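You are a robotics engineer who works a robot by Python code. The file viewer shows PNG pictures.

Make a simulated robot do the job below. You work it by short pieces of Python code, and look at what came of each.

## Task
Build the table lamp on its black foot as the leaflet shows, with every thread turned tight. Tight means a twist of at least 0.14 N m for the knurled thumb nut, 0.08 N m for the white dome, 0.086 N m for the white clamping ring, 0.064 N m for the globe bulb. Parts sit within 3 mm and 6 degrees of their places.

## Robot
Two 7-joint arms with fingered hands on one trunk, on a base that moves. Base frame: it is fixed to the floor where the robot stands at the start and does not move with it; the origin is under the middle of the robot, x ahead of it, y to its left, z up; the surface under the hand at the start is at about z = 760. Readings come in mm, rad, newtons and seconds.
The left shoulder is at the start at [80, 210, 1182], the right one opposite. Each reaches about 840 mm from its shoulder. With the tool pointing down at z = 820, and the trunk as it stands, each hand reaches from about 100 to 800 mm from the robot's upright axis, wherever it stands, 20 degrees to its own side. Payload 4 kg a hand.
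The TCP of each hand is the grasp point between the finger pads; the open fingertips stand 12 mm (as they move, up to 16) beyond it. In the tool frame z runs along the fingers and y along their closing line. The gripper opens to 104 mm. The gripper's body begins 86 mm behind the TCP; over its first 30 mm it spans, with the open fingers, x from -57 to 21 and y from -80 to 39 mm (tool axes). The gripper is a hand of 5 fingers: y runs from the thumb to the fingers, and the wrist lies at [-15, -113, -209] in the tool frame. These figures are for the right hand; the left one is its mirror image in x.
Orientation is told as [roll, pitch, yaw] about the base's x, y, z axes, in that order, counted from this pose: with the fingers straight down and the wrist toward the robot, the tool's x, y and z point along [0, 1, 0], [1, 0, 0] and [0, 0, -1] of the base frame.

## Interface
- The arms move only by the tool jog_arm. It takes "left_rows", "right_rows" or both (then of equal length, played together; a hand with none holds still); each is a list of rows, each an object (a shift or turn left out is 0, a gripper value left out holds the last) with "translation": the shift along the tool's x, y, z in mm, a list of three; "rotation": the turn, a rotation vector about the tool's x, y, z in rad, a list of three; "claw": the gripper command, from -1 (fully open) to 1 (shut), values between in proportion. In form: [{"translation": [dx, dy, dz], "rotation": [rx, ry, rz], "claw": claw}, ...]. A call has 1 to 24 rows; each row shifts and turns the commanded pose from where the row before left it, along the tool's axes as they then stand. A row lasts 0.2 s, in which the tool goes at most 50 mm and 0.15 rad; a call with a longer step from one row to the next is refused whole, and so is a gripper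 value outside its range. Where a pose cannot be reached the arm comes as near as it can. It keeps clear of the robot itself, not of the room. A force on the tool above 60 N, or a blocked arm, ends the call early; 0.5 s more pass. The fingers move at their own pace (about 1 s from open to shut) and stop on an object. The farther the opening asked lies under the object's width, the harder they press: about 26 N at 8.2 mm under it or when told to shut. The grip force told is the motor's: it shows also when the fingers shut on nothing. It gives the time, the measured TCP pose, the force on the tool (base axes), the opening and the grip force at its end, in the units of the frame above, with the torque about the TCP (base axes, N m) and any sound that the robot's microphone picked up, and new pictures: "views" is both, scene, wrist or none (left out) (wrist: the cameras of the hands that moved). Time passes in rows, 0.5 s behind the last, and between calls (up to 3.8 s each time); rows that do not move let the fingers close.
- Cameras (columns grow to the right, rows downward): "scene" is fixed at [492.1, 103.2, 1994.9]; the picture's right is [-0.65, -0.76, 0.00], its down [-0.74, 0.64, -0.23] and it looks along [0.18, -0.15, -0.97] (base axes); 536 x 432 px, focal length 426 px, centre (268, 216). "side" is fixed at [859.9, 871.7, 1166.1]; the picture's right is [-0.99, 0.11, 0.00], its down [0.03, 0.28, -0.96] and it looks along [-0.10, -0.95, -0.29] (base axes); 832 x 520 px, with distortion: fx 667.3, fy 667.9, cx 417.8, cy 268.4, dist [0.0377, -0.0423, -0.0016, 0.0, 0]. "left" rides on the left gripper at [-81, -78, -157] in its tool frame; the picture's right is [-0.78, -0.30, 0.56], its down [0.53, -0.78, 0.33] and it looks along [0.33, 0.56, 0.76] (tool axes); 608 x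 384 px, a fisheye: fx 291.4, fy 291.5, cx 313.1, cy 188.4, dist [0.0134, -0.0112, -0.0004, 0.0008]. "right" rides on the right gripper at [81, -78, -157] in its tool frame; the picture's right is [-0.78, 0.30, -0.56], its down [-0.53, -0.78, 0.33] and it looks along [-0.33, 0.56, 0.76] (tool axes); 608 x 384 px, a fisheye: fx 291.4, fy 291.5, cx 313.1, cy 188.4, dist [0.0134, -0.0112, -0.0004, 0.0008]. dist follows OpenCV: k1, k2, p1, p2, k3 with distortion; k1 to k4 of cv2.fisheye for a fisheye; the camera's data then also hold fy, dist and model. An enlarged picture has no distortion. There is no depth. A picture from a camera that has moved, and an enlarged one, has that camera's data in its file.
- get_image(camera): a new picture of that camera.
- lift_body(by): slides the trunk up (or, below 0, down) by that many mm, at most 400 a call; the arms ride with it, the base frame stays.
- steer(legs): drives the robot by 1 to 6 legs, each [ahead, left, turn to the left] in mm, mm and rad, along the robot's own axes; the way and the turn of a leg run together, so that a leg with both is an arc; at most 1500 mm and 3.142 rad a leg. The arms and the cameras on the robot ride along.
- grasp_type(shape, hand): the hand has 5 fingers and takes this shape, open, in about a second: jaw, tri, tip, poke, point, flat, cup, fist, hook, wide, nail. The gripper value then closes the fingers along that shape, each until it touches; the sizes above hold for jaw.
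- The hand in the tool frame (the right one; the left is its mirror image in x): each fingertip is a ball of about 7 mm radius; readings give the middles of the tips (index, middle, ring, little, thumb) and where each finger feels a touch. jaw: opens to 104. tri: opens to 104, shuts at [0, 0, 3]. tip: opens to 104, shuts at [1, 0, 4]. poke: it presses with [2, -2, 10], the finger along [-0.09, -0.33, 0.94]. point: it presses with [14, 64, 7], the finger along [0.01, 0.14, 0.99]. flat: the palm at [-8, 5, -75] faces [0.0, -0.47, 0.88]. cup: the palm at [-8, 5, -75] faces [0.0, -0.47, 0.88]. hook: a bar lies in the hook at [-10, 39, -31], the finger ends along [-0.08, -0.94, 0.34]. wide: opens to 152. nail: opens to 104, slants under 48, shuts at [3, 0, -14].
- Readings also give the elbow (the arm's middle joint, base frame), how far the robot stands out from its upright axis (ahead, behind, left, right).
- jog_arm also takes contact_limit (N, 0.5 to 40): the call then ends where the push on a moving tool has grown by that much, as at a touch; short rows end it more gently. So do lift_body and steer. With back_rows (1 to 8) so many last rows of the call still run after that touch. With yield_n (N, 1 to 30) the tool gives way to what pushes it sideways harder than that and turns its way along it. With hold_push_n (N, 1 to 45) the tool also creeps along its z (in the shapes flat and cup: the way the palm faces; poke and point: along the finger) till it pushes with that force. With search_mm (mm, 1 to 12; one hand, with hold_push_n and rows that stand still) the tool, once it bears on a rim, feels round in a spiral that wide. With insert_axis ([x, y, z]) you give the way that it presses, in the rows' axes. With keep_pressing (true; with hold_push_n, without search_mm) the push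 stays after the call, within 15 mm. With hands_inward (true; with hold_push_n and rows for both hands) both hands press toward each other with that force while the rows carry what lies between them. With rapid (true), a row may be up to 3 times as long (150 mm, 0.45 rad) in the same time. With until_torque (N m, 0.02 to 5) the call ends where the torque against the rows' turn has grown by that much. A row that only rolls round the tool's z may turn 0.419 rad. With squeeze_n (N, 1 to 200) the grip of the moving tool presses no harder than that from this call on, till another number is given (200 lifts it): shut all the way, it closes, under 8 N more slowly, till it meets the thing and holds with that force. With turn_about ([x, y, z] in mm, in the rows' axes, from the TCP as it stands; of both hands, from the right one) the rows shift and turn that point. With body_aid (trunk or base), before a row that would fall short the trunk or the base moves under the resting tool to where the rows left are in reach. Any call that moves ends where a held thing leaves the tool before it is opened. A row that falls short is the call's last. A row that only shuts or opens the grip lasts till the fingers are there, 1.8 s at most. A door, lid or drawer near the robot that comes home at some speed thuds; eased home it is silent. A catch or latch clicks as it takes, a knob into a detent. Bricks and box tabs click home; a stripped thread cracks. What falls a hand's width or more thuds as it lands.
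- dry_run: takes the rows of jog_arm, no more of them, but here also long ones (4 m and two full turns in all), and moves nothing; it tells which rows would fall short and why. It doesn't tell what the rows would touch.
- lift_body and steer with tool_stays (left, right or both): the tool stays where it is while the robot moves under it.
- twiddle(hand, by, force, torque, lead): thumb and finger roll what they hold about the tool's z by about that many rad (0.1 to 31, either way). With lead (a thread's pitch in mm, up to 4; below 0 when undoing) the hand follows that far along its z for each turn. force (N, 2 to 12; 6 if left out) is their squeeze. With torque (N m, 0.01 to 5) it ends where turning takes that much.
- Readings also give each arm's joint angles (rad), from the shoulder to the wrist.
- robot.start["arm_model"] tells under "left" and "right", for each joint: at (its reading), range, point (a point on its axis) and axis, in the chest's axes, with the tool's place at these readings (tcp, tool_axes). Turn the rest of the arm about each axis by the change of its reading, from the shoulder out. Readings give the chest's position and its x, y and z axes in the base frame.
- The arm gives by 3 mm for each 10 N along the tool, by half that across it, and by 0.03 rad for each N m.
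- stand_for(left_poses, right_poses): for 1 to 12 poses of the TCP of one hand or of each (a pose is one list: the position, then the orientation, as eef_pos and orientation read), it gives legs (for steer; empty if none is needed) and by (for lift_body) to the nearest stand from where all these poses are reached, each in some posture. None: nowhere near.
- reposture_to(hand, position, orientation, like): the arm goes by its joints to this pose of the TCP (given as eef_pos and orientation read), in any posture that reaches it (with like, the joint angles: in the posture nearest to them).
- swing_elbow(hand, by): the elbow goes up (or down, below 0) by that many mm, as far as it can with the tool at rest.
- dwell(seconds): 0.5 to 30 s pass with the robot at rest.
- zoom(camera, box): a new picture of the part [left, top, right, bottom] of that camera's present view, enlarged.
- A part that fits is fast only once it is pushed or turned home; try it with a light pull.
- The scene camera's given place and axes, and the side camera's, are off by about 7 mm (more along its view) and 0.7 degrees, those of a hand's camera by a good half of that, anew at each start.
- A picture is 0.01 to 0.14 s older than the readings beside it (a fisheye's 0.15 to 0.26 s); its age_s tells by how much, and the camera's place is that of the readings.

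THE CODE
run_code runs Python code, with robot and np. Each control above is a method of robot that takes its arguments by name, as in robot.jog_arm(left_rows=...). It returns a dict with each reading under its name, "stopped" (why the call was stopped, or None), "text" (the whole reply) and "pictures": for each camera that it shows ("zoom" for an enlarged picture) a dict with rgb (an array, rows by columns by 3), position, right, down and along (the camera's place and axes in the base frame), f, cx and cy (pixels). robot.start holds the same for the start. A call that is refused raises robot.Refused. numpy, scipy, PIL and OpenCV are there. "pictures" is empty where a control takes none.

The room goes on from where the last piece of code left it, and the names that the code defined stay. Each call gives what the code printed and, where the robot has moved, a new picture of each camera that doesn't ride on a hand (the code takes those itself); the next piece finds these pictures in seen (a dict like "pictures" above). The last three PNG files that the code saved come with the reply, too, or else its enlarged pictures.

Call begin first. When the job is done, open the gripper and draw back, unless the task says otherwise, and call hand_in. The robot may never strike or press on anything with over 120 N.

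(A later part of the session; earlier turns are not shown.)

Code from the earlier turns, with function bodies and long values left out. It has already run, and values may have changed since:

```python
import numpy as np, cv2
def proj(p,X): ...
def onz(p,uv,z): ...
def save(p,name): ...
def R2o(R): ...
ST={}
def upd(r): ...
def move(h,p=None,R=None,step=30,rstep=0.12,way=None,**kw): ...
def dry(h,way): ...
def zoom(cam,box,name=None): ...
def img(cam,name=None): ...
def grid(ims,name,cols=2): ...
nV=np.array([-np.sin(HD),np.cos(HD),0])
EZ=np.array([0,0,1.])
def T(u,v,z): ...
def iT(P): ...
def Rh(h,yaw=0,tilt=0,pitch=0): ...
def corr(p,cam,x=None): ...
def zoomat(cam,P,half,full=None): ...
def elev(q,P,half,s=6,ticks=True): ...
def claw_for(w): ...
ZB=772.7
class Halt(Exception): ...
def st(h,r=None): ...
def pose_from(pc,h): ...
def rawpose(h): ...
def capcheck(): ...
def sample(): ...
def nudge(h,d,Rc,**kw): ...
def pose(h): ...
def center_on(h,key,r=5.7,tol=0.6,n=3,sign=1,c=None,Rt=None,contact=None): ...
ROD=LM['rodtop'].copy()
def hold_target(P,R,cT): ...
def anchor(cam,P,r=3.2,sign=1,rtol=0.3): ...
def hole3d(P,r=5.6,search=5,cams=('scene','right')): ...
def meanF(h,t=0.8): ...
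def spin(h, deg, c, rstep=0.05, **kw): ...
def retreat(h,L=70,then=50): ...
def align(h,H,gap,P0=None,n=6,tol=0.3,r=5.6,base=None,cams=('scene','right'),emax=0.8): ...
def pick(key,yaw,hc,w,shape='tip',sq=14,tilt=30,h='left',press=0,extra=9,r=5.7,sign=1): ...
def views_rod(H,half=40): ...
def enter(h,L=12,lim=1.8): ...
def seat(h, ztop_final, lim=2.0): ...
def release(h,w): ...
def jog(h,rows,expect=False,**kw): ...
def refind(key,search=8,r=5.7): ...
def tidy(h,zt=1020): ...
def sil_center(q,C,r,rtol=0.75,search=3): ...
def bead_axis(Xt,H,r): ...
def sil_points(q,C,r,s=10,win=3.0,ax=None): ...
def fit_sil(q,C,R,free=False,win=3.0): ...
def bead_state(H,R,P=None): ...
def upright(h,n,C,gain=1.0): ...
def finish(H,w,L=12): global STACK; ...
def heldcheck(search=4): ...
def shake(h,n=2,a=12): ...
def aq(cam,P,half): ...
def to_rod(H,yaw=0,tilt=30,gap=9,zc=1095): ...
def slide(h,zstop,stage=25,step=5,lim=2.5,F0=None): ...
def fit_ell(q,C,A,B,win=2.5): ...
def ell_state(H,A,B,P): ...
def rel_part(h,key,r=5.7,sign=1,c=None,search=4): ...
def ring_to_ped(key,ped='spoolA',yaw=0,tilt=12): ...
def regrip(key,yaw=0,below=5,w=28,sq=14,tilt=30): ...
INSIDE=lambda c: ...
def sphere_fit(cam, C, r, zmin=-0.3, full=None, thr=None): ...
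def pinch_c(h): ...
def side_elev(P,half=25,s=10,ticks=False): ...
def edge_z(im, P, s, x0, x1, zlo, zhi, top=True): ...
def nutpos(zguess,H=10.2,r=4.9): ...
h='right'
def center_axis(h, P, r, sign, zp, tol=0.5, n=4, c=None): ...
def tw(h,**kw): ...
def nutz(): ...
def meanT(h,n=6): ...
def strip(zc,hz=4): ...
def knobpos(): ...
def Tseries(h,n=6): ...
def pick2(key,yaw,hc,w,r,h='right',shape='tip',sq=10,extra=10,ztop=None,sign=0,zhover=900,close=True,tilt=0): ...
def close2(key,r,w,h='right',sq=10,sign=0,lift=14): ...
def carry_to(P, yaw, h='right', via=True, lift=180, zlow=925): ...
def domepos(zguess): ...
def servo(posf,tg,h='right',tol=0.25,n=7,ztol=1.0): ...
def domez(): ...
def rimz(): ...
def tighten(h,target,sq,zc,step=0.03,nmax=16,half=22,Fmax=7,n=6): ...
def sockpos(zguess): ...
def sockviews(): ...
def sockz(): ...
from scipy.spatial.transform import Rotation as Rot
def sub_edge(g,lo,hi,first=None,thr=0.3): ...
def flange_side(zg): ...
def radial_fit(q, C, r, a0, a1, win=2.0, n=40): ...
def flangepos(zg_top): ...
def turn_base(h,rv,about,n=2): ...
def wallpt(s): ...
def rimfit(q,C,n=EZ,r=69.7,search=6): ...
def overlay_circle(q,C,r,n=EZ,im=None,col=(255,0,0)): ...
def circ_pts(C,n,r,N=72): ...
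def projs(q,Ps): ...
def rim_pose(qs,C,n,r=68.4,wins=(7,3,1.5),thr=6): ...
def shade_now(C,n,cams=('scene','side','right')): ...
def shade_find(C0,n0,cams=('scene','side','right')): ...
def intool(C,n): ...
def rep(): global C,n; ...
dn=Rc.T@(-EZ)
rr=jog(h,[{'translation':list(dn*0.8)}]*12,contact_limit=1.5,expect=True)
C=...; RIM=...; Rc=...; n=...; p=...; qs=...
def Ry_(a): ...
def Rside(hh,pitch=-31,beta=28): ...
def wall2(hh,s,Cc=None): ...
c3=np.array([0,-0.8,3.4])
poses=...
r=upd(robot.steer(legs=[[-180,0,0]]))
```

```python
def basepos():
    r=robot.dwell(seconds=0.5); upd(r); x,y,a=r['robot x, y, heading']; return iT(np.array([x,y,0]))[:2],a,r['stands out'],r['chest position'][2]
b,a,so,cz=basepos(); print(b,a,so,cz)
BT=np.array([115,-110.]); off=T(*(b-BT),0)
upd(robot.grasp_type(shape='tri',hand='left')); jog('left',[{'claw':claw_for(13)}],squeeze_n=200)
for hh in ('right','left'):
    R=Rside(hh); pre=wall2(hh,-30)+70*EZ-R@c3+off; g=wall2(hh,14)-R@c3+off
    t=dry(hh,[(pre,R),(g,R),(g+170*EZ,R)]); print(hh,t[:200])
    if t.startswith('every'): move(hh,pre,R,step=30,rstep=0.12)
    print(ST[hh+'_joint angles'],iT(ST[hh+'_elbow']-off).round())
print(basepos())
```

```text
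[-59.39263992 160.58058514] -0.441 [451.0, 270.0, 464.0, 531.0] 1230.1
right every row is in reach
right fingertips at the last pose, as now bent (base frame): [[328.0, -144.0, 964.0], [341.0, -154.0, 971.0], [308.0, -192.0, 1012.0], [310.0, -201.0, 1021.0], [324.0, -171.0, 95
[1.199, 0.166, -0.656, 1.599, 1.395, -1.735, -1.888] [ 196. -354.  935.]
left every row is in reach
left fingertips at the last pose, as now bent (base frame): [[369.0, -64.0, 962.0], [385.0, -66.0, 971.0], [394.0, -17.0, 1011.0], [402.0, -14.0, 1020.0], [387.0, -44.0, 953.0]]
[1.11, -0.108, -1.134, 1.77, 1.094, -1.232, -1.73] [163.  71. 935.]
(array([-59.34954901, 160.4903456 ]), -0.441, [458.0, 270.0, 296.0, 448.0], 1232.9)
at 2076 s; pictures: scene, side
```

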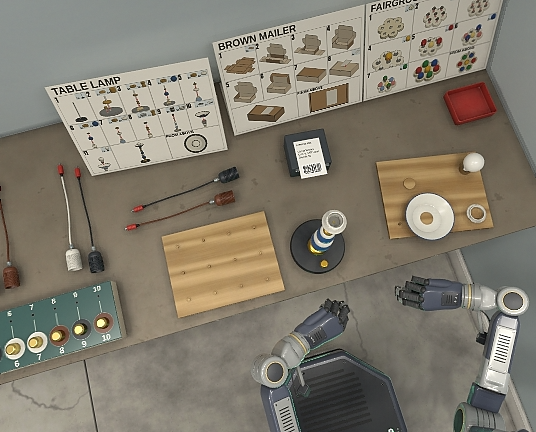

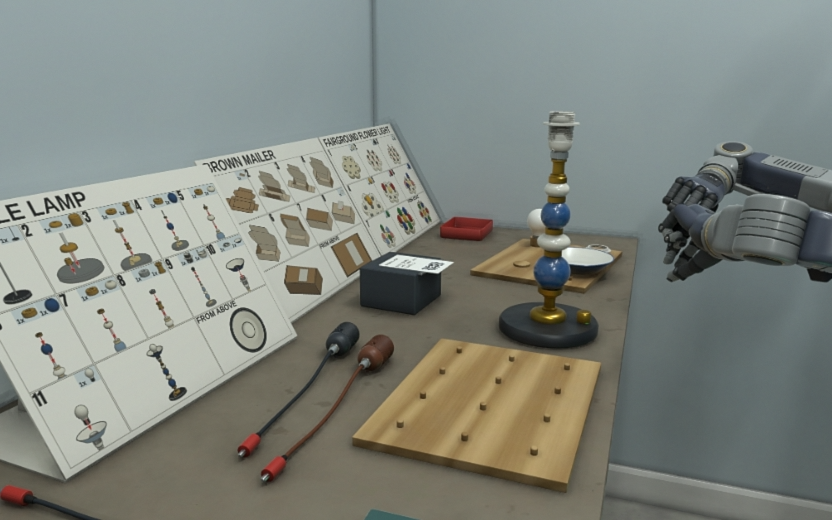

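```python
q=img('scene'); 
for uv in [(497,88),(515,132),(530,168)]: print(iT(onz(q,uv,760)).round())
p,Rc=pose('left'); move('left',p-22*nV,step=12)
r=upd(robot.steer(legs=[[0,-270,0]],contact_limit=5)); print(r['stopped']); print(basepos())
```

```text
[ 898. -595.  760.]
[ 741. -590.  760.]
[ 618. -587.  760.]
None
(array([ -60.03183222, -111.22427397]), -0.444, [457.0, 270.0, 296.0, 449.0], 1232.6)
at 2084 s; pictures: scene, side
```

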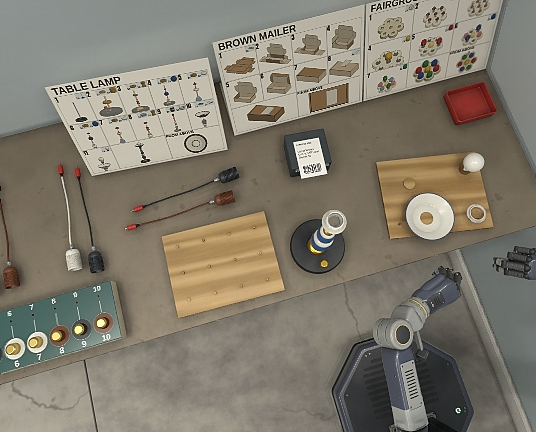

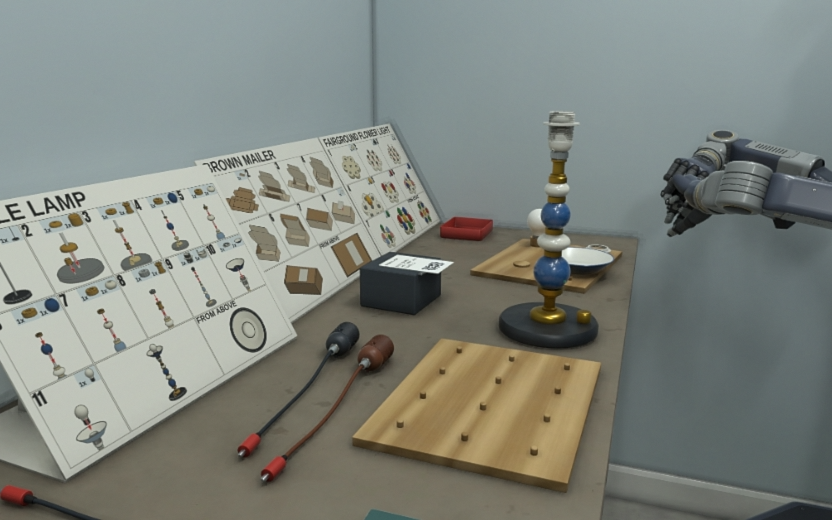

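```python
p,Rc=pose('right'); move('right',p+22*nV,step=12); print(basepos())
q=zoom('scene',[420,60,536,300]); q=corr(q,'scene'); im=q['rgb'].copy()
for v,col in [(-590,(255,0,0)),(-620,(0,255,0)),(-650,(0,0,255))]:
    for u in range(-100,1000,12):
        for z in (0,760):
            if z==760 and u<420: continue
            uv=proj(q,T(u,v,z)); cv2.circle(im,(int(uv[0]),int(uv[1])),1,col,-1)
save(cv2.resize(im,None,fx=2,fy=2),'z1.png')
r=robot.get_image(camera='right'); save(r['pictures']['right'],'r.png')
```

```text
(array([ -60.07492314, -111.13403444]), -0.444, [457.0, 270.0, 296.0, 426.0], 1232.4)
at 2085 s; pictures: scene, side, z1.png, r.png
```

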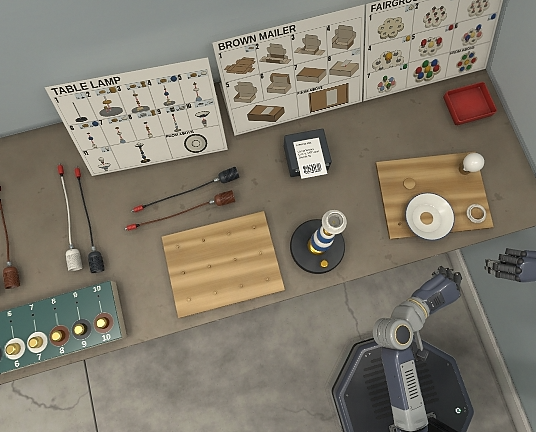

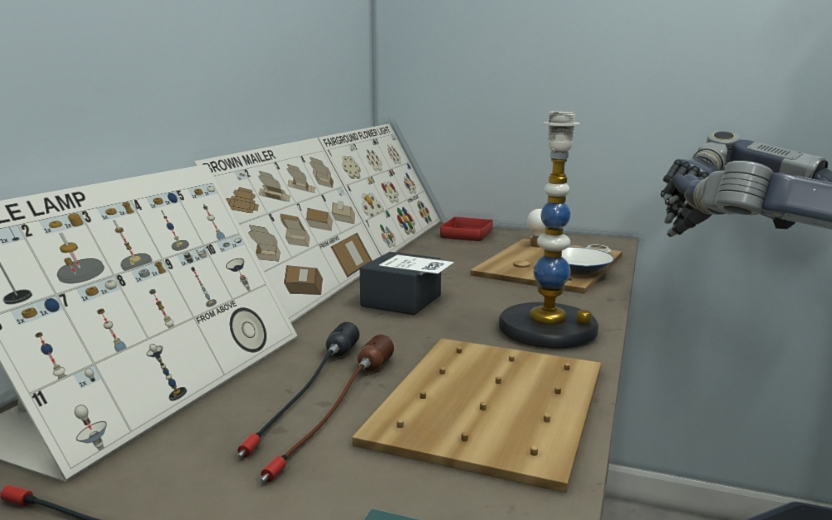

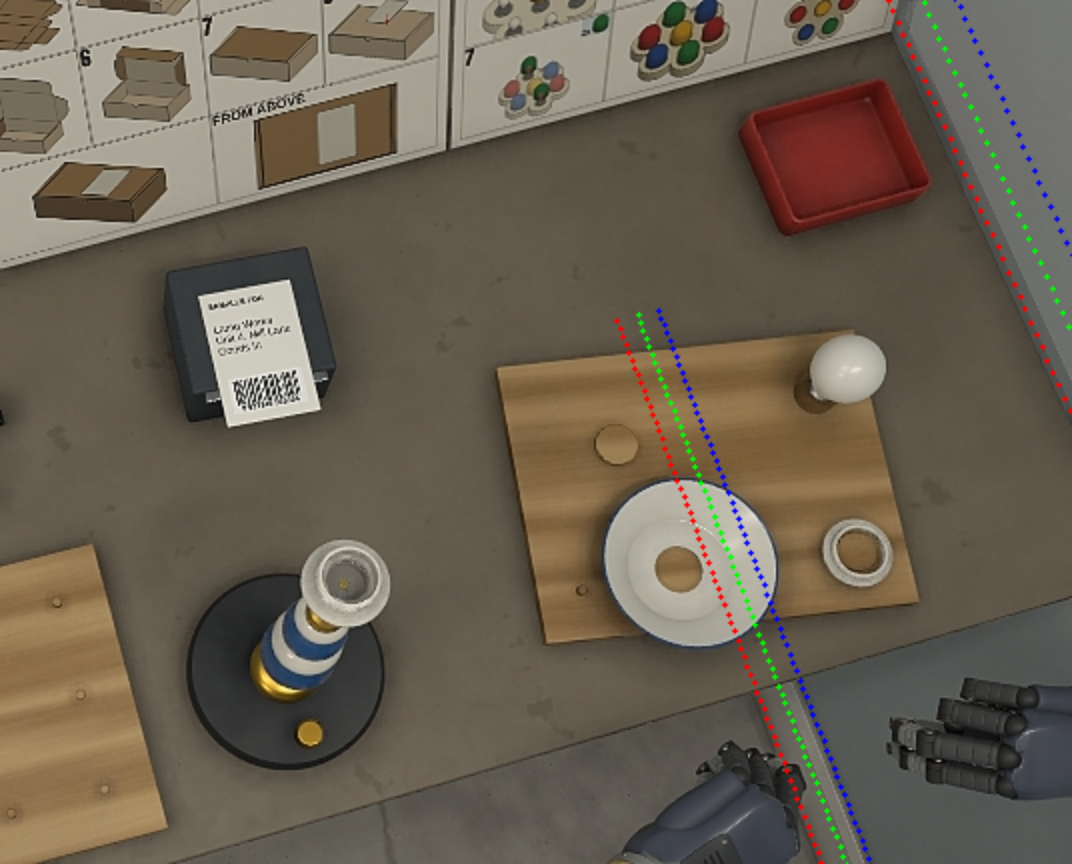

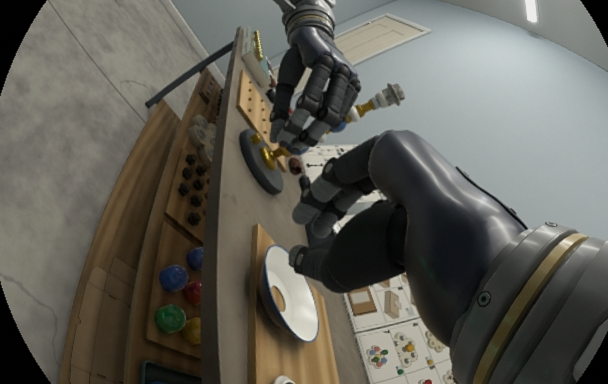

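```python
r=upd(robot.steer(legs=[[172,0,0]],contact_limit=4)); print(r['stopped']); print(basepos())
for hh in ('left','right'):
    p,Rc=pose(hh); print(hh,iT(p).round(1),'wrist',iT(p+Rc@np.array([15 if hh=='left' else -15,-113,-209])).round(),'elbow',iT(ST[hh+'_elbow']).round())
ims=[]
for hh in ('left','right'):
    q=zoomat(hh,RIM,90); ims.append(overlay_circle(q,RIM,68.4))
    C2,n2,N,res=rim_pose([q,zoomat('scene',RIM,90)],RIM,EZ); print(hh,iT(C2-RIM).round(1),np.degrees(iT(n2)[:2]).round(1),N,res)
grid(ims,'z1.png',2)
```

```text
None
(array([ 114.79486279, -109.74552144]), -0.447, [457.0, 270.0, 296.0, 426.0], 1232.4)
left [ 540.1 -143.8  894.3] wrist [ 455.   52. 1000.] elbow [159.  76. 936.]
right [ 538.6 -283.   894.3] wrist [ 453. -478. 1000.] elbow [ 194. -339.  935.]
left [-0.2 -0.5 -0.8] [-0.3  0.2] 119 0.30365546100643376
right [ 0.1 -0.5 -1. ] [-0.   0.1] 127 0.11092183385233755
at 2090 s; pictures: scene, side, z1.png
```

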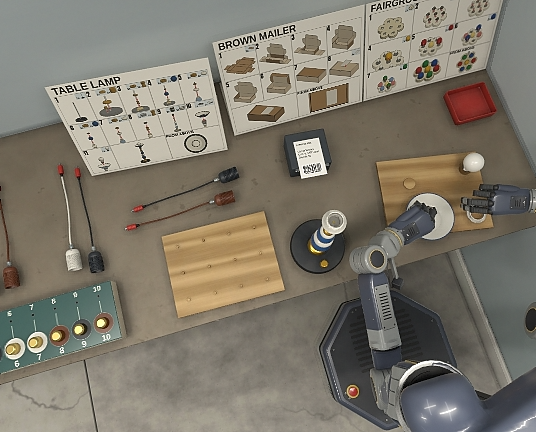

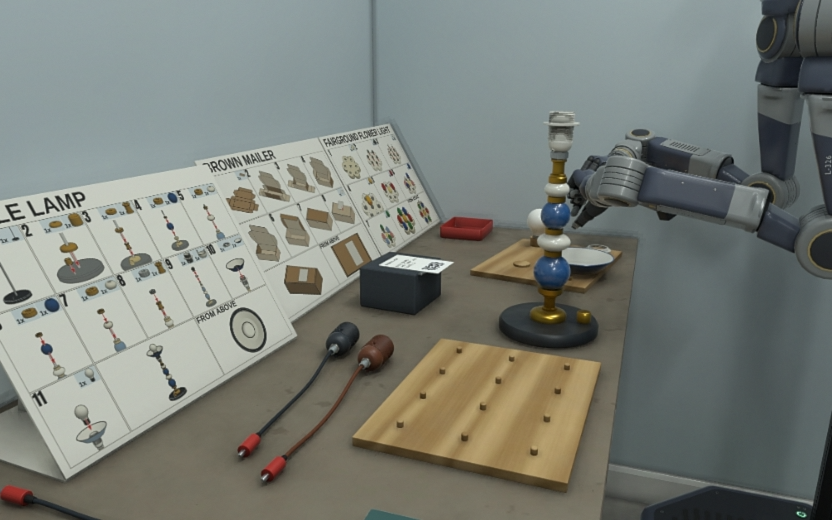

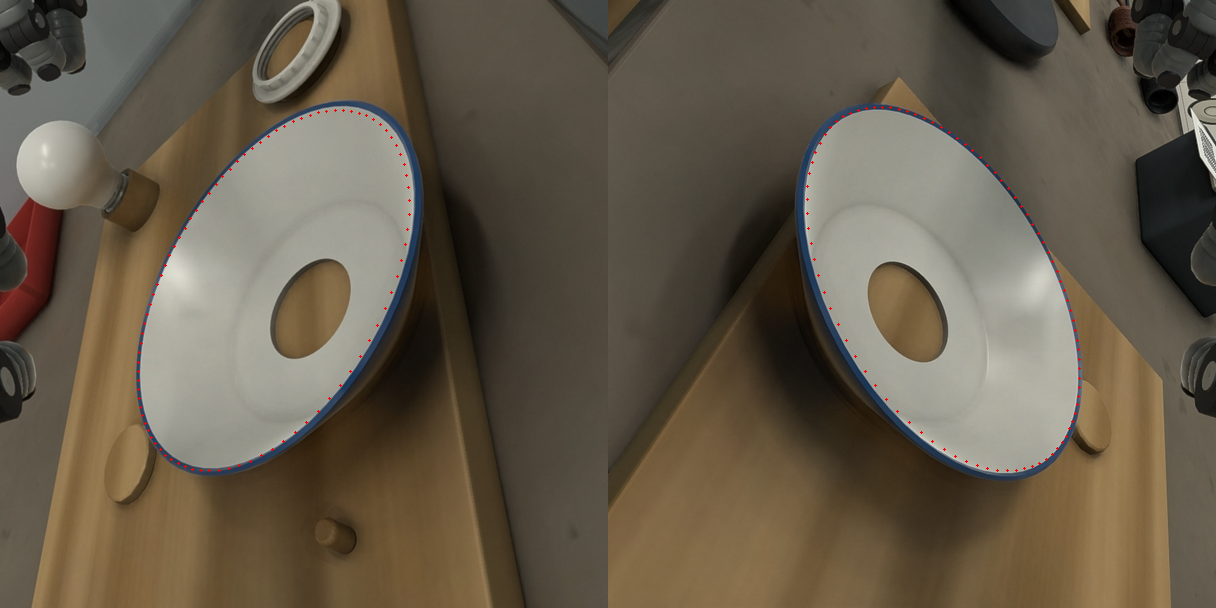

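```python
RIM=RIM+T(0,-0.3,-0.4)
ims=[]
for hh in ('right','left'):
    R=Rside(hh); move(hh,wall2(hh,-19)+15*EZ-R@c3,R,step=10,contact_limit=3); move(hh,wall2(hh,-17)-R@c3,R,step=4,contact_limit=2)
    full=img(hh); p,Rc=pose_from(full,hh); q=zoomat(hh,wall2(hh,0),60,full); im=overlay_circle(q,RIM,69.5)
    for t in np.array(ST[hh+'_fingertips'])[[0,1,4]]:
        X=p+Rc@t; uv=proj(q,X); cv2.circle(im,(int(uv[0]),int(uv[1])),3,(0,255,0),-1)
        rr_=np.linalg.norm((X-RIM)[:2])-69.3; zz=X[2]-RIM[2]+0.9; print(hh,'normal %.1f slope %.1f'%((zz-rr_)*0.7071,-(zz+rr_)*0.7071))
    ims.append(im)
grid(ims,'z1.png',2); print(basepos())
```

```text
right normal 13.9 slope -8.9
right normal 14.8 slope -16.8
right normal -12.2 slope -20.0
left normal 13.7 slope -8.8
left normal 15.9 slope -17.2
left normal -11.6 slope -20.1
(array([ 114.75177188, -109.65528191]), -0.447, [458.0, 270.0, 296.0, 438.0], 1232.5)
at 2099 s; pictures: scene, side, z1.png
```

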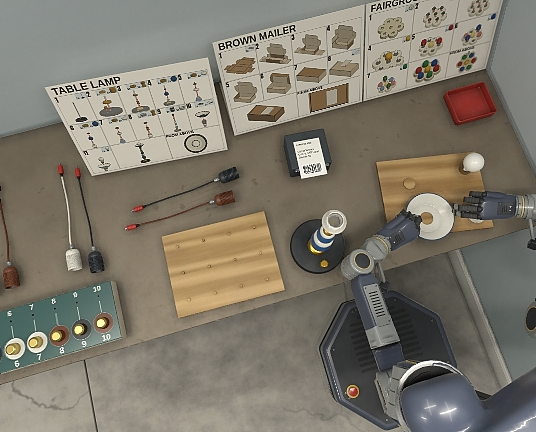

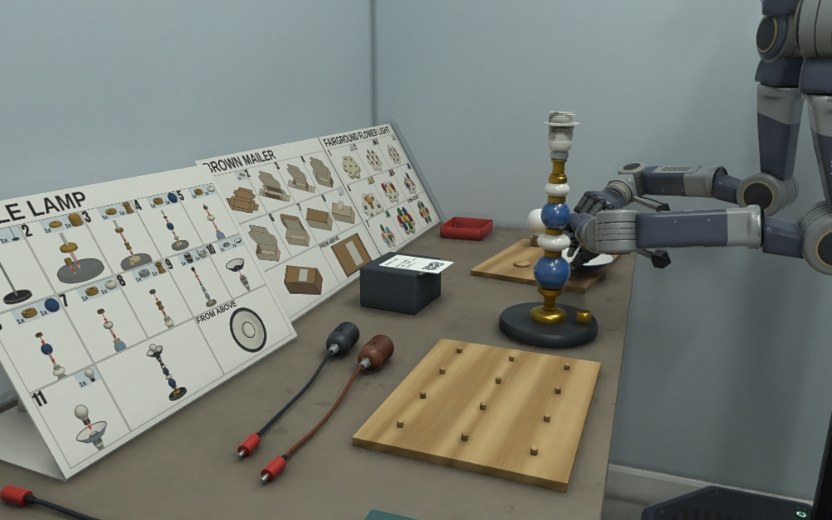

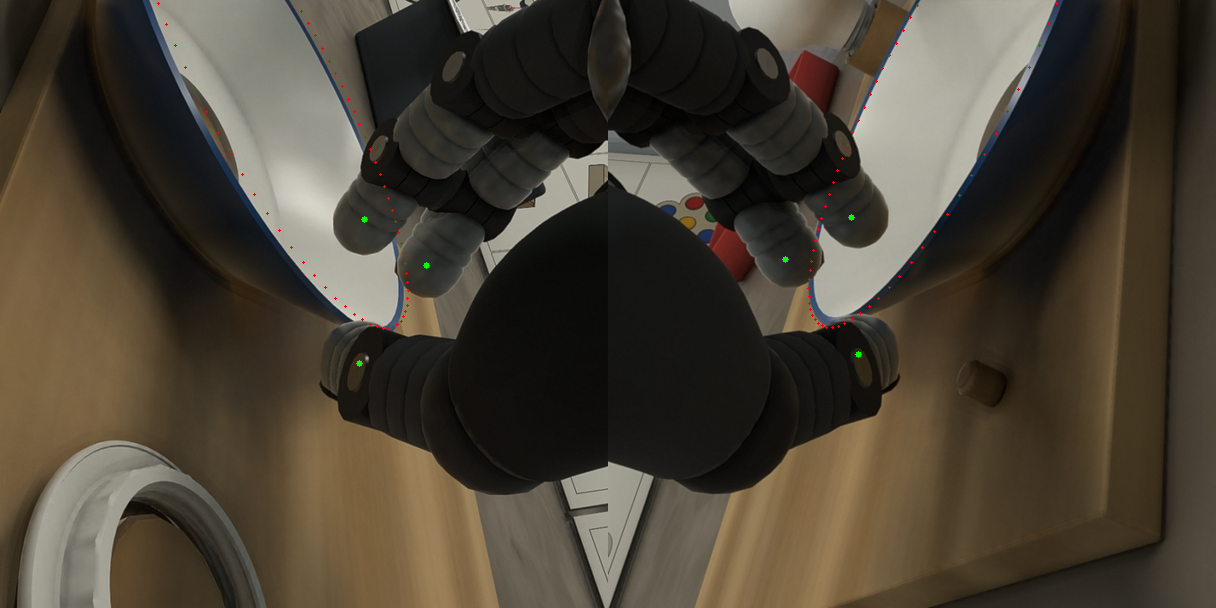

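```python
def jog2(rowsL,rowsR,expect=False,**kw):
    for i in range(0,len(rowsL),24):
        for hh in ('left','right'): ST.pop(hh+'_touch',None); ST.pop(hh+'_mean force',None)
        r=upd(robot.jog_arm(left_rows=rowsL[i:i+24],right_rows=rowsR[i:i+24],**kw))
        for l in r['text'].split('\n'):
            if any(w in l for w in('sound','heard','click','thud','crack')): print('SOUND:',l)
            if 'out of reach' in l: print(l); raise Halt(l)
        if r['stopped']:
            print('STOPPED:',r['stopped'][:90])
            if not expect or 'left the tool' in r['stopped']: raise Halt(r['stopped'])
            break
    return r
RB={hh:pose(hh)[1] for hh in ('left','right')}
def shift2(d,step=3,dL=None,dR=None,**kw):
    d=np.asarray(d,float); dd={'left':d+(0 if dL is None else dL),'right':d+(0 if dR is None else dR)}
    k=max(1,int(np.ceil(max(np.linalg.norm(v) for v in dd.values())/step)))
    rows={hh:[{'translation':[float(t) for t in RB[hh].T@dd[hh]/k]}]*k for hh in dd}
    return jog2(rows['left'],rows['right'],**kw)
def st2():
    r=upd(robot.dwell(seconds=0.8))
    for hh in ('left','right'):
        f=np.array(ST[hh+'_fingertips']); print(' ',hh,'F',iT(np.array(r[hh+'_mean force'])).round(2),'gf',ST[hh+'_gripper_force'],'tips',f[0],f[1],f[4],'touch',[t is not None for t in (r.get(hh+'_touch') or [])])
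sl={'left':(-nV-EZ)*0.7071,'right':(nV-EZ)*0.7071}; nm={'left':(-nV+EZ)*0.7071,'right':(nV+EZ)*0.7071}
shift2([0,0,0],step=2,dL=31*sl['left']-1.0*nm['left'],dR=31*sl['right']-1.0*nm['right'],contact_limit=2); st2()
jog2([{'claw':1}],[{'claw':1}],squeeze_n=3.5); st2()
jog2([{'claw':1}]+[{}]*4,[{'claw':1}]+[{}]*4,squeeze_n=8); st2()
C,n,qs=shade_find(RIM,EZ,cams=('scene','left','right'))
grid([cv2.resize(overlay_circle(q,C,68.4,n),None,fx=0.9,fy=0.9) for q in qs],'z1.png',3)
```

```text
left F [0.07 0.17 0.83] gf 0.1 tips [-8.8 13.1  3.9] [ 9.3 13.2  3.7] [  0.2 -14.7   3.4] touch [False, False, False, False, True]
  right F [ 0.28  0.27 -0.03] gf 0.2 tips [ 9.  13.6  3.5] [-9.  12.8  4.3] [ -1.3 -14.7   3.6] touch []
  left F [ 0.33 -1.34  1.62] gf 3.5 tips [-8.6  9.   4.6] [9.1 7.1 3.2] [-0.7 -6.8  3. ] touch [True, True, False, False, True]
  right F [0.33 1.2  1.62] gf 4.0 tips [8.9 8.7 4.2] [-8.8  7.5  4.7] [ 0.  -7.3  3.4] touch [True, True, False, False, True]
  left F [-0.41 -1.64  0.45] gf 7.8 tips [-8.6  8.8  4.5] [9.1 7.1 3.2] [-0.7 -6.8  3. ] touch [True, True, False, False, True]
  right F [0.4  1.59 1.29] gf 8.0 tips [8.7 7.9 4.5] [-8.8  7.5  4.7] [-0.6 -6.   3.9] touch [True, True, False, False, True]
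  rim [ 541.2 -213.7  800.3] lean [-0.1  0.4] 92 res 0.17
at 2107 s; pictures: scene, side, z1.png
```

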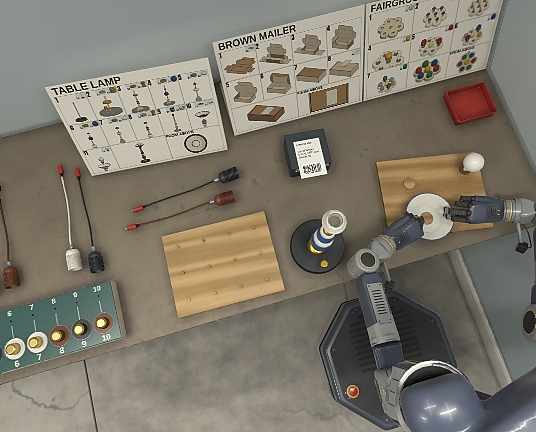

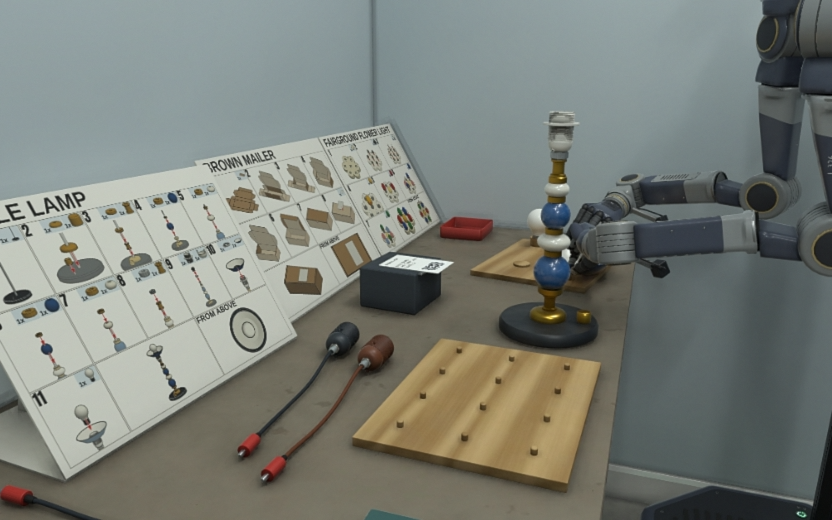

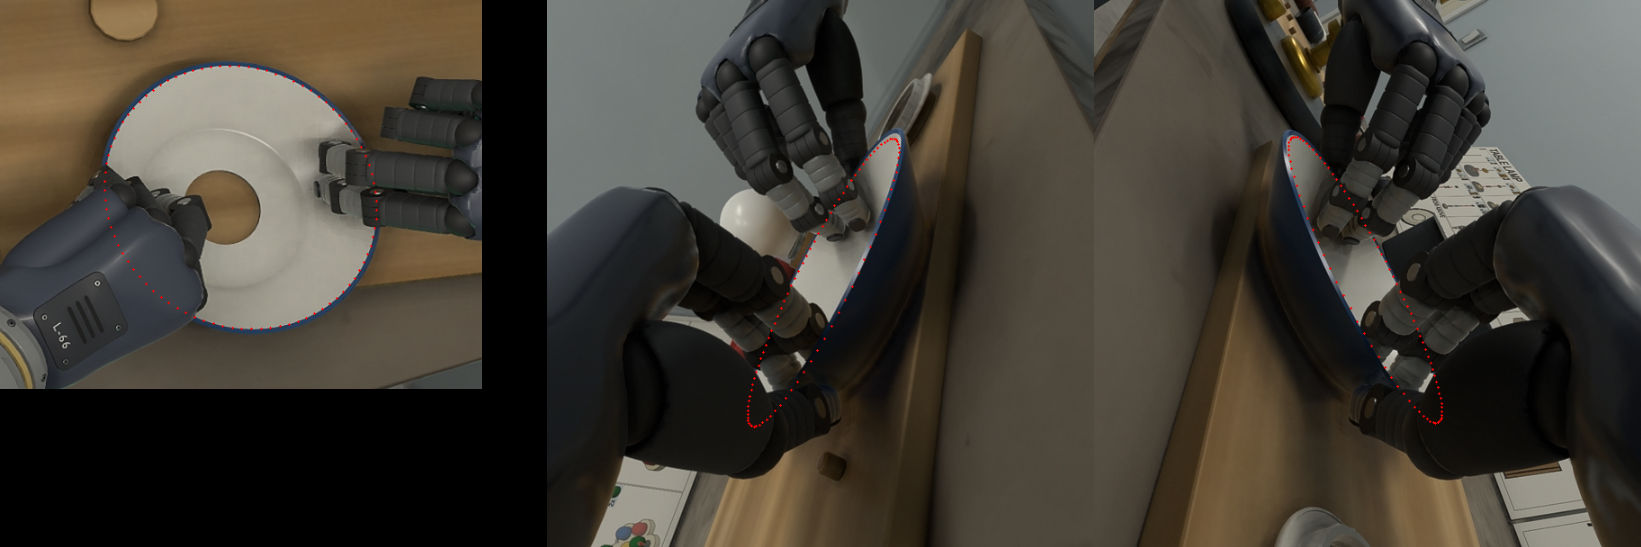

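```python
shift2([0,0,0],dL=-0.7*nV,dR=0.7*nV); st2()
r=upd(robot.lift_body(by=15,contact_limit=5)); print(r['stopped']); st2()
C,n,qs=shade_find(RIM+14*EZ,EZ,cams=('scene','left','right'))
upd(robot.dwell(seconds=8)); st2()
C,n,qs=shade_find(C,n,cams=('scene','left','right'))
grid([cv2.resize(overlay_circle(q,C,68.4,n),None,fx=0.9,fy=0.9) for q in qs],'z1.png',3)
```

```text
left F [-0.82 -0.05  2.33] gf 7.5 tips [-9.3  7.4  4.7] [9.1 7.1 3.2] [-0.7 -6.8  3. ] touch [True, True, False, False, True]
  right F [-0.09 -0.48  1.71] gf 8.2 tips [8.7 7.9 4.5] [-8.9  6.9  3.9] [-0.5 -7.3  2.4] touch [True, True, False, False, True]
None
  left F [ 0.18  0.27 -0.32] gf 8.2 tips [-7.1  7.5  3.6] [8.9 6.4 4.3] [-0.7 -6.8  3. ] touch [True, True, False, False, True]
  right F [-0.13 -0.56 -0.66] gf 8.1 tips [8.7 7.9 4.5] [-8.9  6.9  3.9] [-0.5 -7.3  2.4] touch [True, True, False, False, True]
  rim [ 541.6 -214.7  814.1] lean [-0.2  0.1] 83 res 0.13
  left F [-0.05  0.74 -0.37] gf 7.8 tips [-8.7  7.9  4.2] [8.9 6.4 4.3] [-0.7 -6.8  3. ] touch [True, True, False, False, True]
  right F [ 0.05 -0.6  -0.43] gf 8.3 tips [8.  8.  3.9] [-8.9  6.9  3.9] [-1.3 -6.7  3.5] touch [True, True, False, False, True]
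  rim [ 542.  -214.6  814.2] lean [0.5 0.3] 83 res 0.14
at 2120 s; pictures: scene, side, z1.png
```

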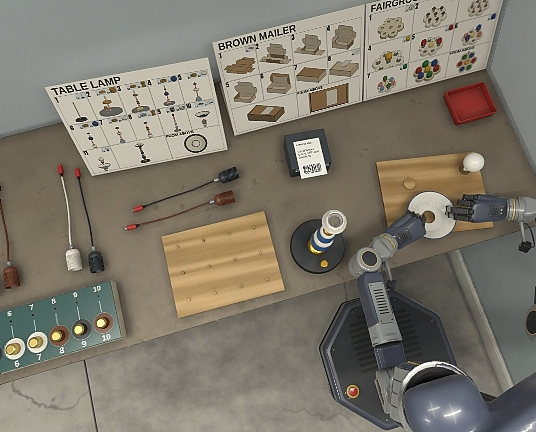

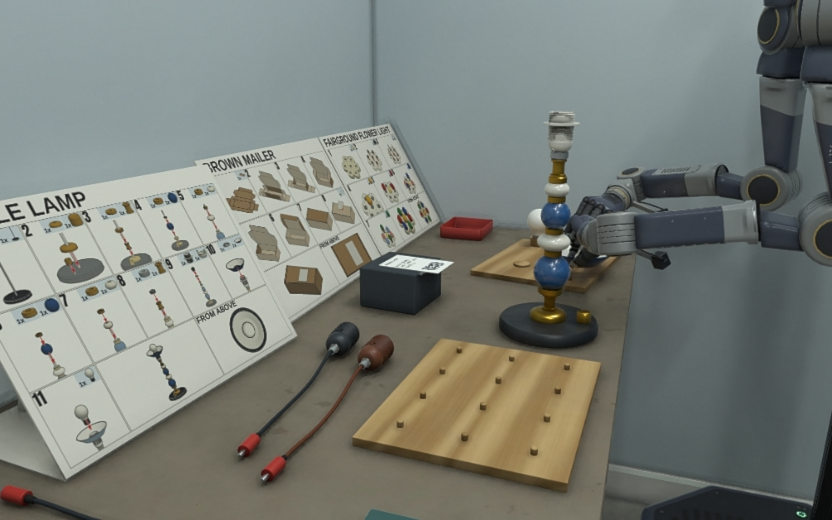

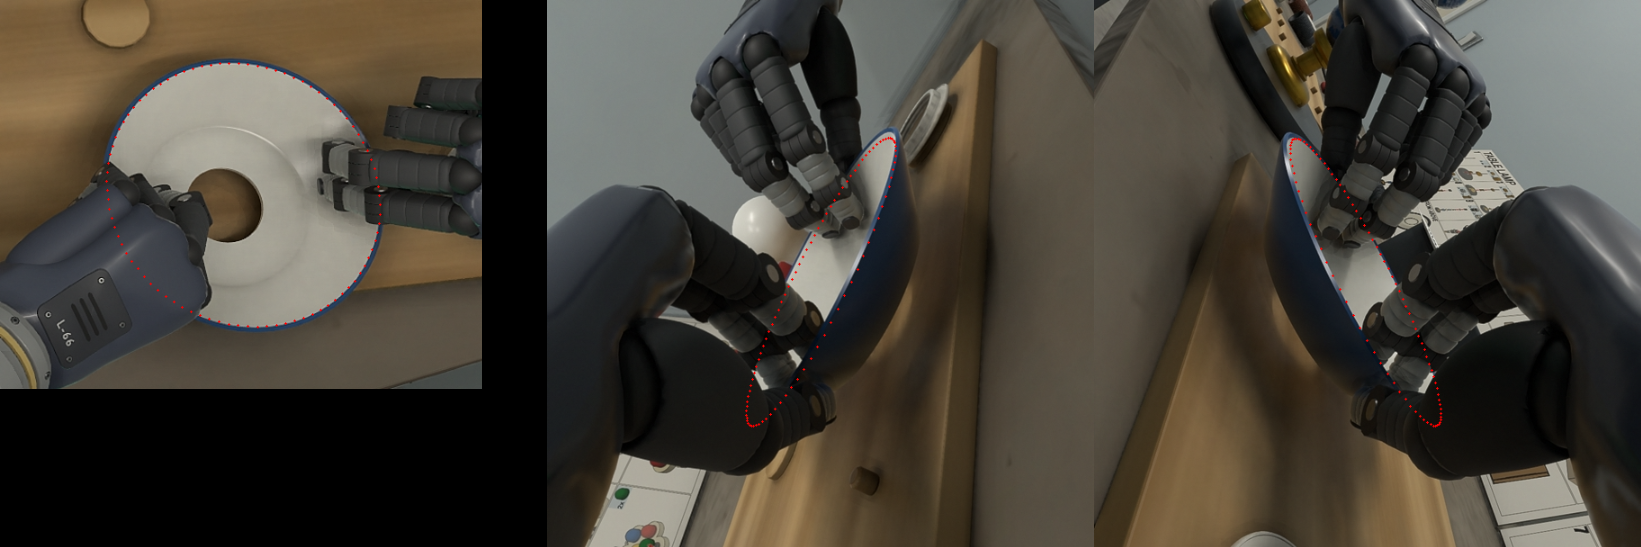

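```python
for i in range(3):
    shift2(52*EZ,step=4,contact_limit=4); st2(); C,n,qs=shade_find(C+52*EZ,n,cams=('scene','left','right'))
    if n[2]<0.99: raise Halt('tilt')
b=basepos(); print(b); print(ST['left_joint angles'],ST['right_joint angles'],iT(ST['left_elbow']).round(),iT(ST['right_elbow']).round())
up=1163-C[2]; print(up, ST.get('trunk travel left (down, up)'))
r=upd(robot.lift_body(by=float(up),contact_limit=5)); print(r['stopped'],r['trunk travel left (down, up)']); st2()
C,n,qs=shade_find(C+up*EZ,n,cams=('scene','left','right'))
grid([cv2.resize(overlay_circle(q,C,68.4,n),None,fx=0.9,fy=0.9) for q in qs],'z1.png',3)
```

```text
left F [-0.1   2.99 -0.36] gf 7.9 tips [-9.2  6.1  3.9] [8.8 5.2 3.2] [ 1.  -8.3  3.4] touch [True, True, False, False, True]
  right F [-0.17 -2.81 -0.37] gf 8.3 tips [8.  8.  3.9] [-9.5  5.9  3.1] [-1.3 -6.7  3.5] touch [True, True, False, False, True]
  rim [ 542.  -214.2  866.1] lean [-1.9  0.6] 87 res 0.18
  left F [ 0.48  3.38 -0.66] gf 8.0 tips [-9.   8.2  4.4] [8.8 5.2 3.2] [ 1.  -8.3  3.4] touch [True, True, False, False, True]
  right F [-0.13 -3.48 -0.14] gf 8.4 tips [7.5 6.9 3.6] [-9.   5.8  3.2] [-1.3 -6.7  3.5] touch [True, True, False, False, True]
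  rim [ 541.9 -213.6  919.7] lean [-2.4  0.5] 98 res 0.18
  left F [ 0.14  3.86 -0.24] gf 8.1 tips [-8.1  7.3  3.1] [8.8 5.2 3.2] [ 1.  -8.3  3.4] touch [True, True, False, False, True]
  right F [-0.01 -4.46 -0.39] gf 8.0 tips [7.5 6.9 3.6] [-9.   5.8  3.2] [-0.4 -7.4  3.4] touch [True, True, False, False, True]
  rim [ 542.1 -214.4  970.6] lean [-2.8  0.2] 94 res 0.19
(array([ 114.75177188, -109.65528191]), -0.447, [456.0, 270.0, 312.0, 417.0], 1248.8)
[1.026, 0.14, -1.356, 1.881, 1.082, -1.002, -1.358] [1.126, 0.187, -0.67, 1.772, 1.419, -1.688, -1.681] [198. 149. 951.] [ 202. -359.  949.]
192.40465540519915 [-623.0, 217.0]
None [-815.0, 25.0]
  left F [ 0.16  4.34 -0.28] gf 7.9 tips [-9.3  7.8  4.6] [8.8 5.2 3.2] [-0.1 -8.2  3.7] touch [True, True, False, False, True]
  right F [ 0.2  -4.26 -0.35] gf 7.8 tips [8.5 7.  3.6] [-9.   5.8  3.2] [ 0.  -6.9  2.4] touch [True, True, False, False, True]
  rim [ 542.5 -214.1 1163.2] lean [-3.8  0.2] 88 res 0.16
at 2145 s; pictures: scene, side, z1.png
```

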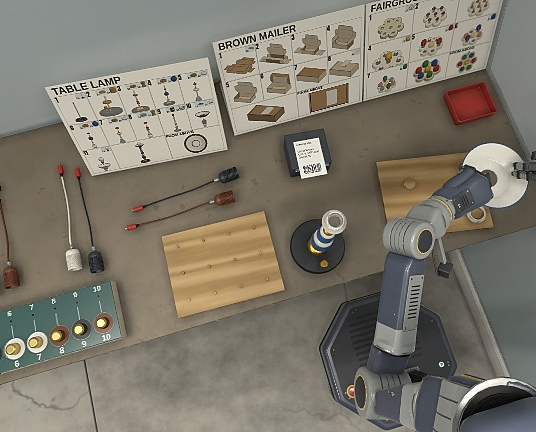

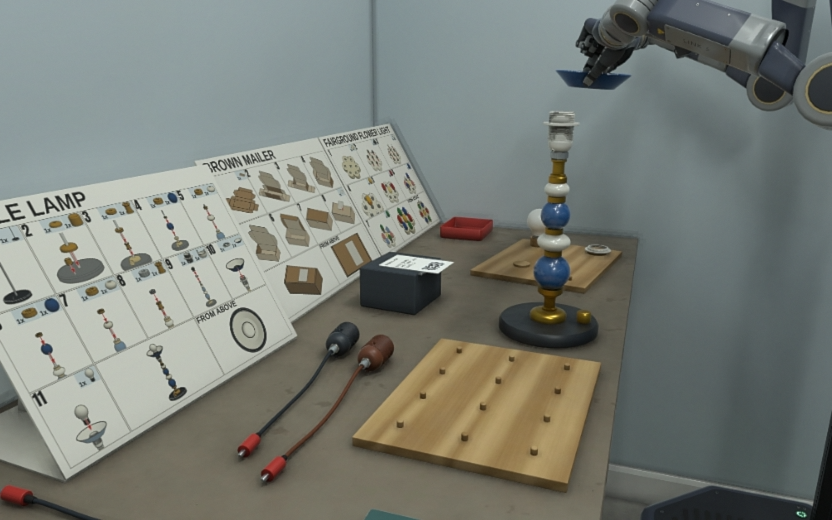

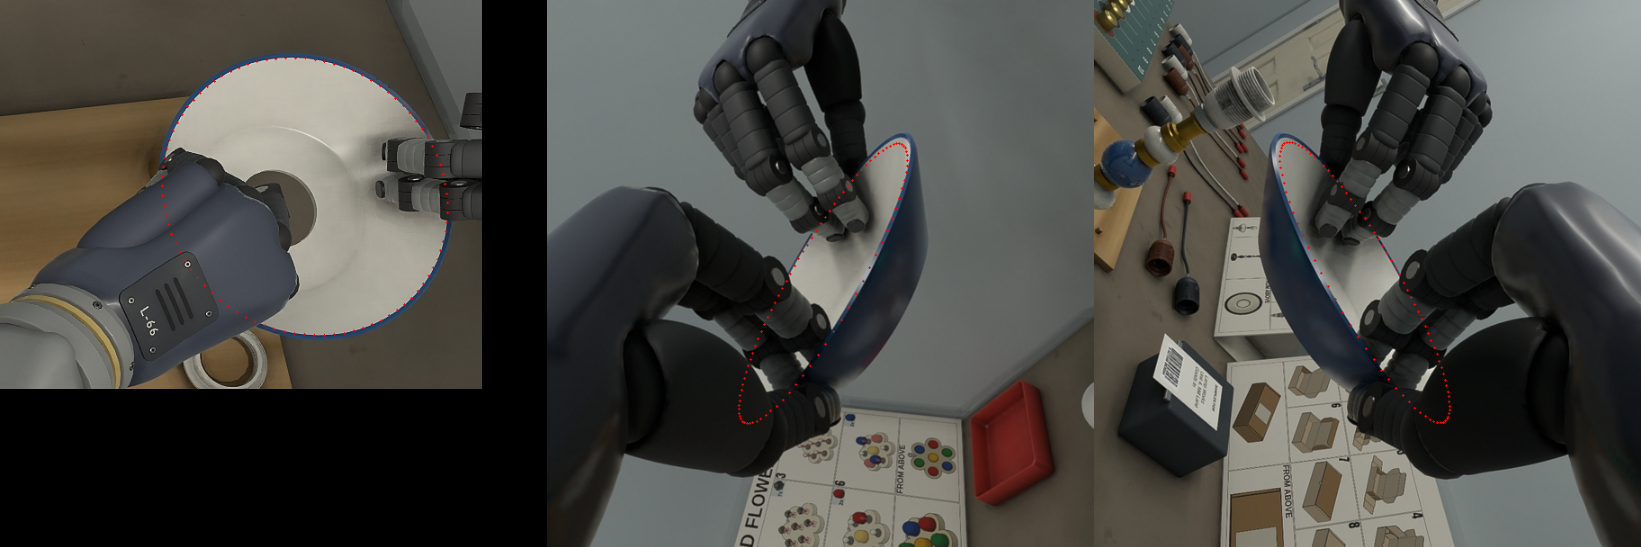

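```python
shift2([0,0,0],dL=0.8*nV,dR=-0.8*nV); st2()
C,n,qs=shade_find(C,n,cams=('scene','left','right')); d=iT(ROD-C); print(d)
r=upd(robot.steer(legs=[[float(d[0])*0.5,float(d[1])-110,0]],contact_limit=4)); print(r['stopped']); st2(); b=basepos(); print(b)
C,n,qs=shade_find(C+T(*(b[0]-np.array([114.75,-109.66])),0),n,cams=('scene','left','right')); b0=b[0]
P=np.r_[ROD[:2],1130]; save(elev(zoomat('side',P,100),P,90,4),'z1.png')
```

```text
left F [ 0.21  3.44 -0.18] gf 8.1 tips [-9.   7.7  5.1] [8.6 6.5 3. ] [ 0.1 -6.8  3. ] touch [True, True, False, False, True]
  right F [-0.17 -3.13 -0.23] gf 8.2 tips [8.5 7.  3.6] [-9.   5.8  3.2] [ 0.  -6.9  2.4] touch [True, True, False, False, True]
  rim [ 541.8 -214.7 1163.3] lean [-3.5 -0.1] 86 res 0.17
[   6.36782534  335.41834079 -105.46788242]
None
  left F [ 0.38  2.93 -0.23] gf 8.2 tips [-9.   8.5  4. ] [8.6 6.5 3. ] [ 0.1 -6.8  3. ] touch [True, True, False, False, True]
  right F [-0.12 -3.   -0.26] gf 8.1 tips [9.4 8.  3.7] [-9.   5.8  3.2] [ 0.  -6.9  2.4] touch [True, True, False, False, True]
(array([121.63376348, 114.26599487]), -0.439, [456.0, 270.0, 312.0, 417.0], 1440.0)
  rim [ 545.2   10.3 1163. ] lean [-3.7  0.1] 90 res 0.15
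at 2153 s; pictures: scene, side, z1.png
```

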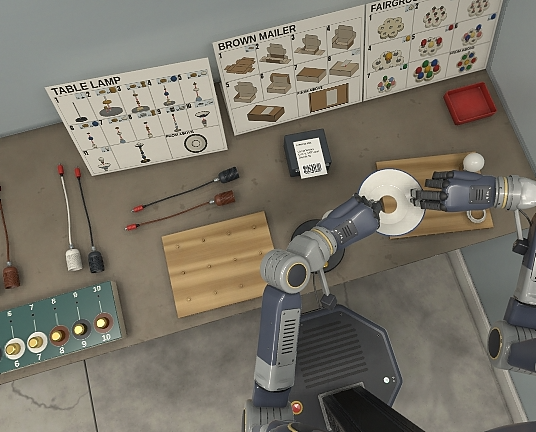

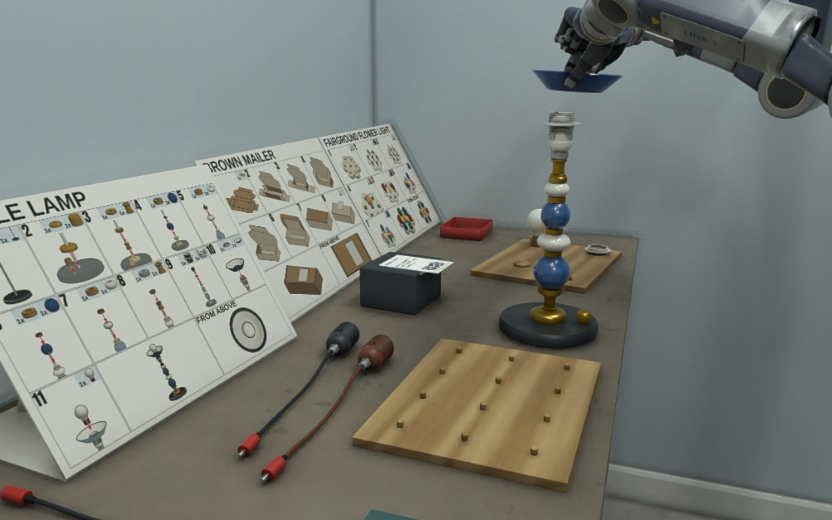

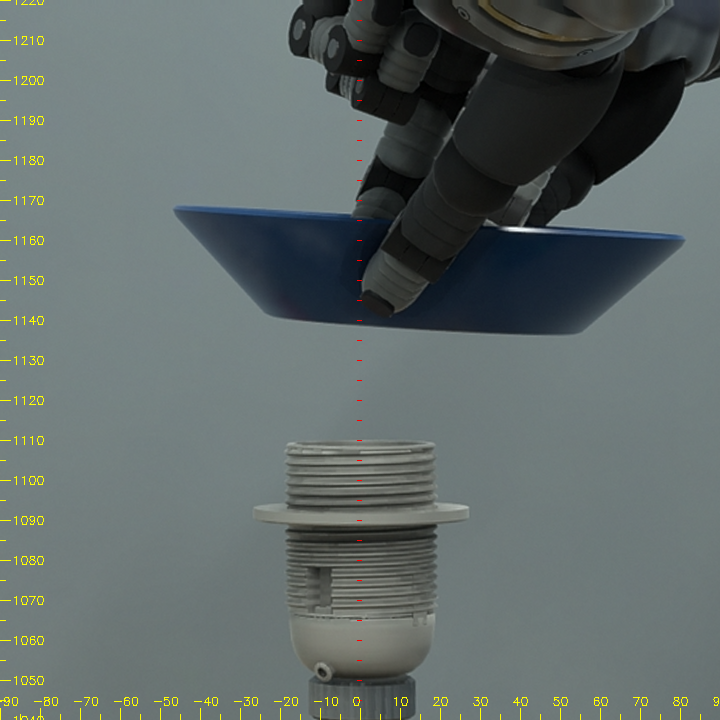

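```python
shift2([0,0,0],dL=0.7*nV,dR=-0.7*nV)
d=iT(ROD-C); r=upd(robot.steer(legs=[[float(d[0]),float(d[1]),0]],contact_limit=4)); print(r['stopped']); st2(); b=basepos(); print(b)
C,n,qs=shade_find(C+T(*(b[0]-b0),0),n,cams=('scene','left','right'))
def turn2(rv,about,k=3):
    rows={}
    for hh in ('left','right'):
        p,Rc=pose(hh); Rr=Rot.from_rotvec(np.asarray(rv)/k).as_matrix(); rows[hh]=[]
        for i in range(k):
            p2=about+Rr@(p-about); rows[hh].append({'translation':[float(t) for t in Rc.T@(p2-p)],'rotation':[float(t) for t in Rc.T@np.asarray(rv)/k]}); p=p2; Rc=Rr@Rc
    r=jog2(rows['left'],rows['right'],contact_limit=4)
    for hh in ('left','right'): RB[hh]=pose(hh)[1]
turn2(np.cross(n,EZ),C-12*EZ); st2()
C,n,qs=shade_find(C,EZ,cams=('scene','left','right'))
P=np.r_[ROD[:2],1130]; grid([elev(zoomat('side',P,100),P,80,4),cv2.resize(zoomat('scene',P,45)['rgb'],(794,640))],'z1.png',2)
```

```text
None
  left F [-0.01  1.44  0.  ] gf 8.2 tips [-9.   8.5  4. ] [9.4 6.6 3.6] [ 0.1 -6.8  3. ] touch [True, True, False, False, True]
  right F [-0.2  -0.94 -0.77] gf 7.9 tips [9.4 8.  3.7] [-8.8  7.4  4.2] [ 0.  -6.9  2.4] touch [True, True, False, False, True]
(array([121.13745342, 227.39394754]), -0.446, [456.0, 270.0, 310.0, 418.0], 1439.3)
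  rim [ 547.5  121.1 1163.6] lean [-3.   0.3] 104 res 0.11
  left F [ 0.04  1.38 -0.37] gf 7.6 tips [-9.   8.5  4. ] [9.4 6.6 3.6] [ 1.4 -6.7  2.5] touch [True, True, False, False, True]
  right F [-0.22 -1.41 -0.54] gf 8.0 tips [7.4 8.  4.5] [-8.8  7.4  4.2] [ 0.  -6.9  2.4] touch [True, True, False, False, True]
  rim [ 548.1  120.8 1163.2] lean [-0.5  0.3] 98 res 0.19
at 2160 s; pictures: scene, side, z1.png
```

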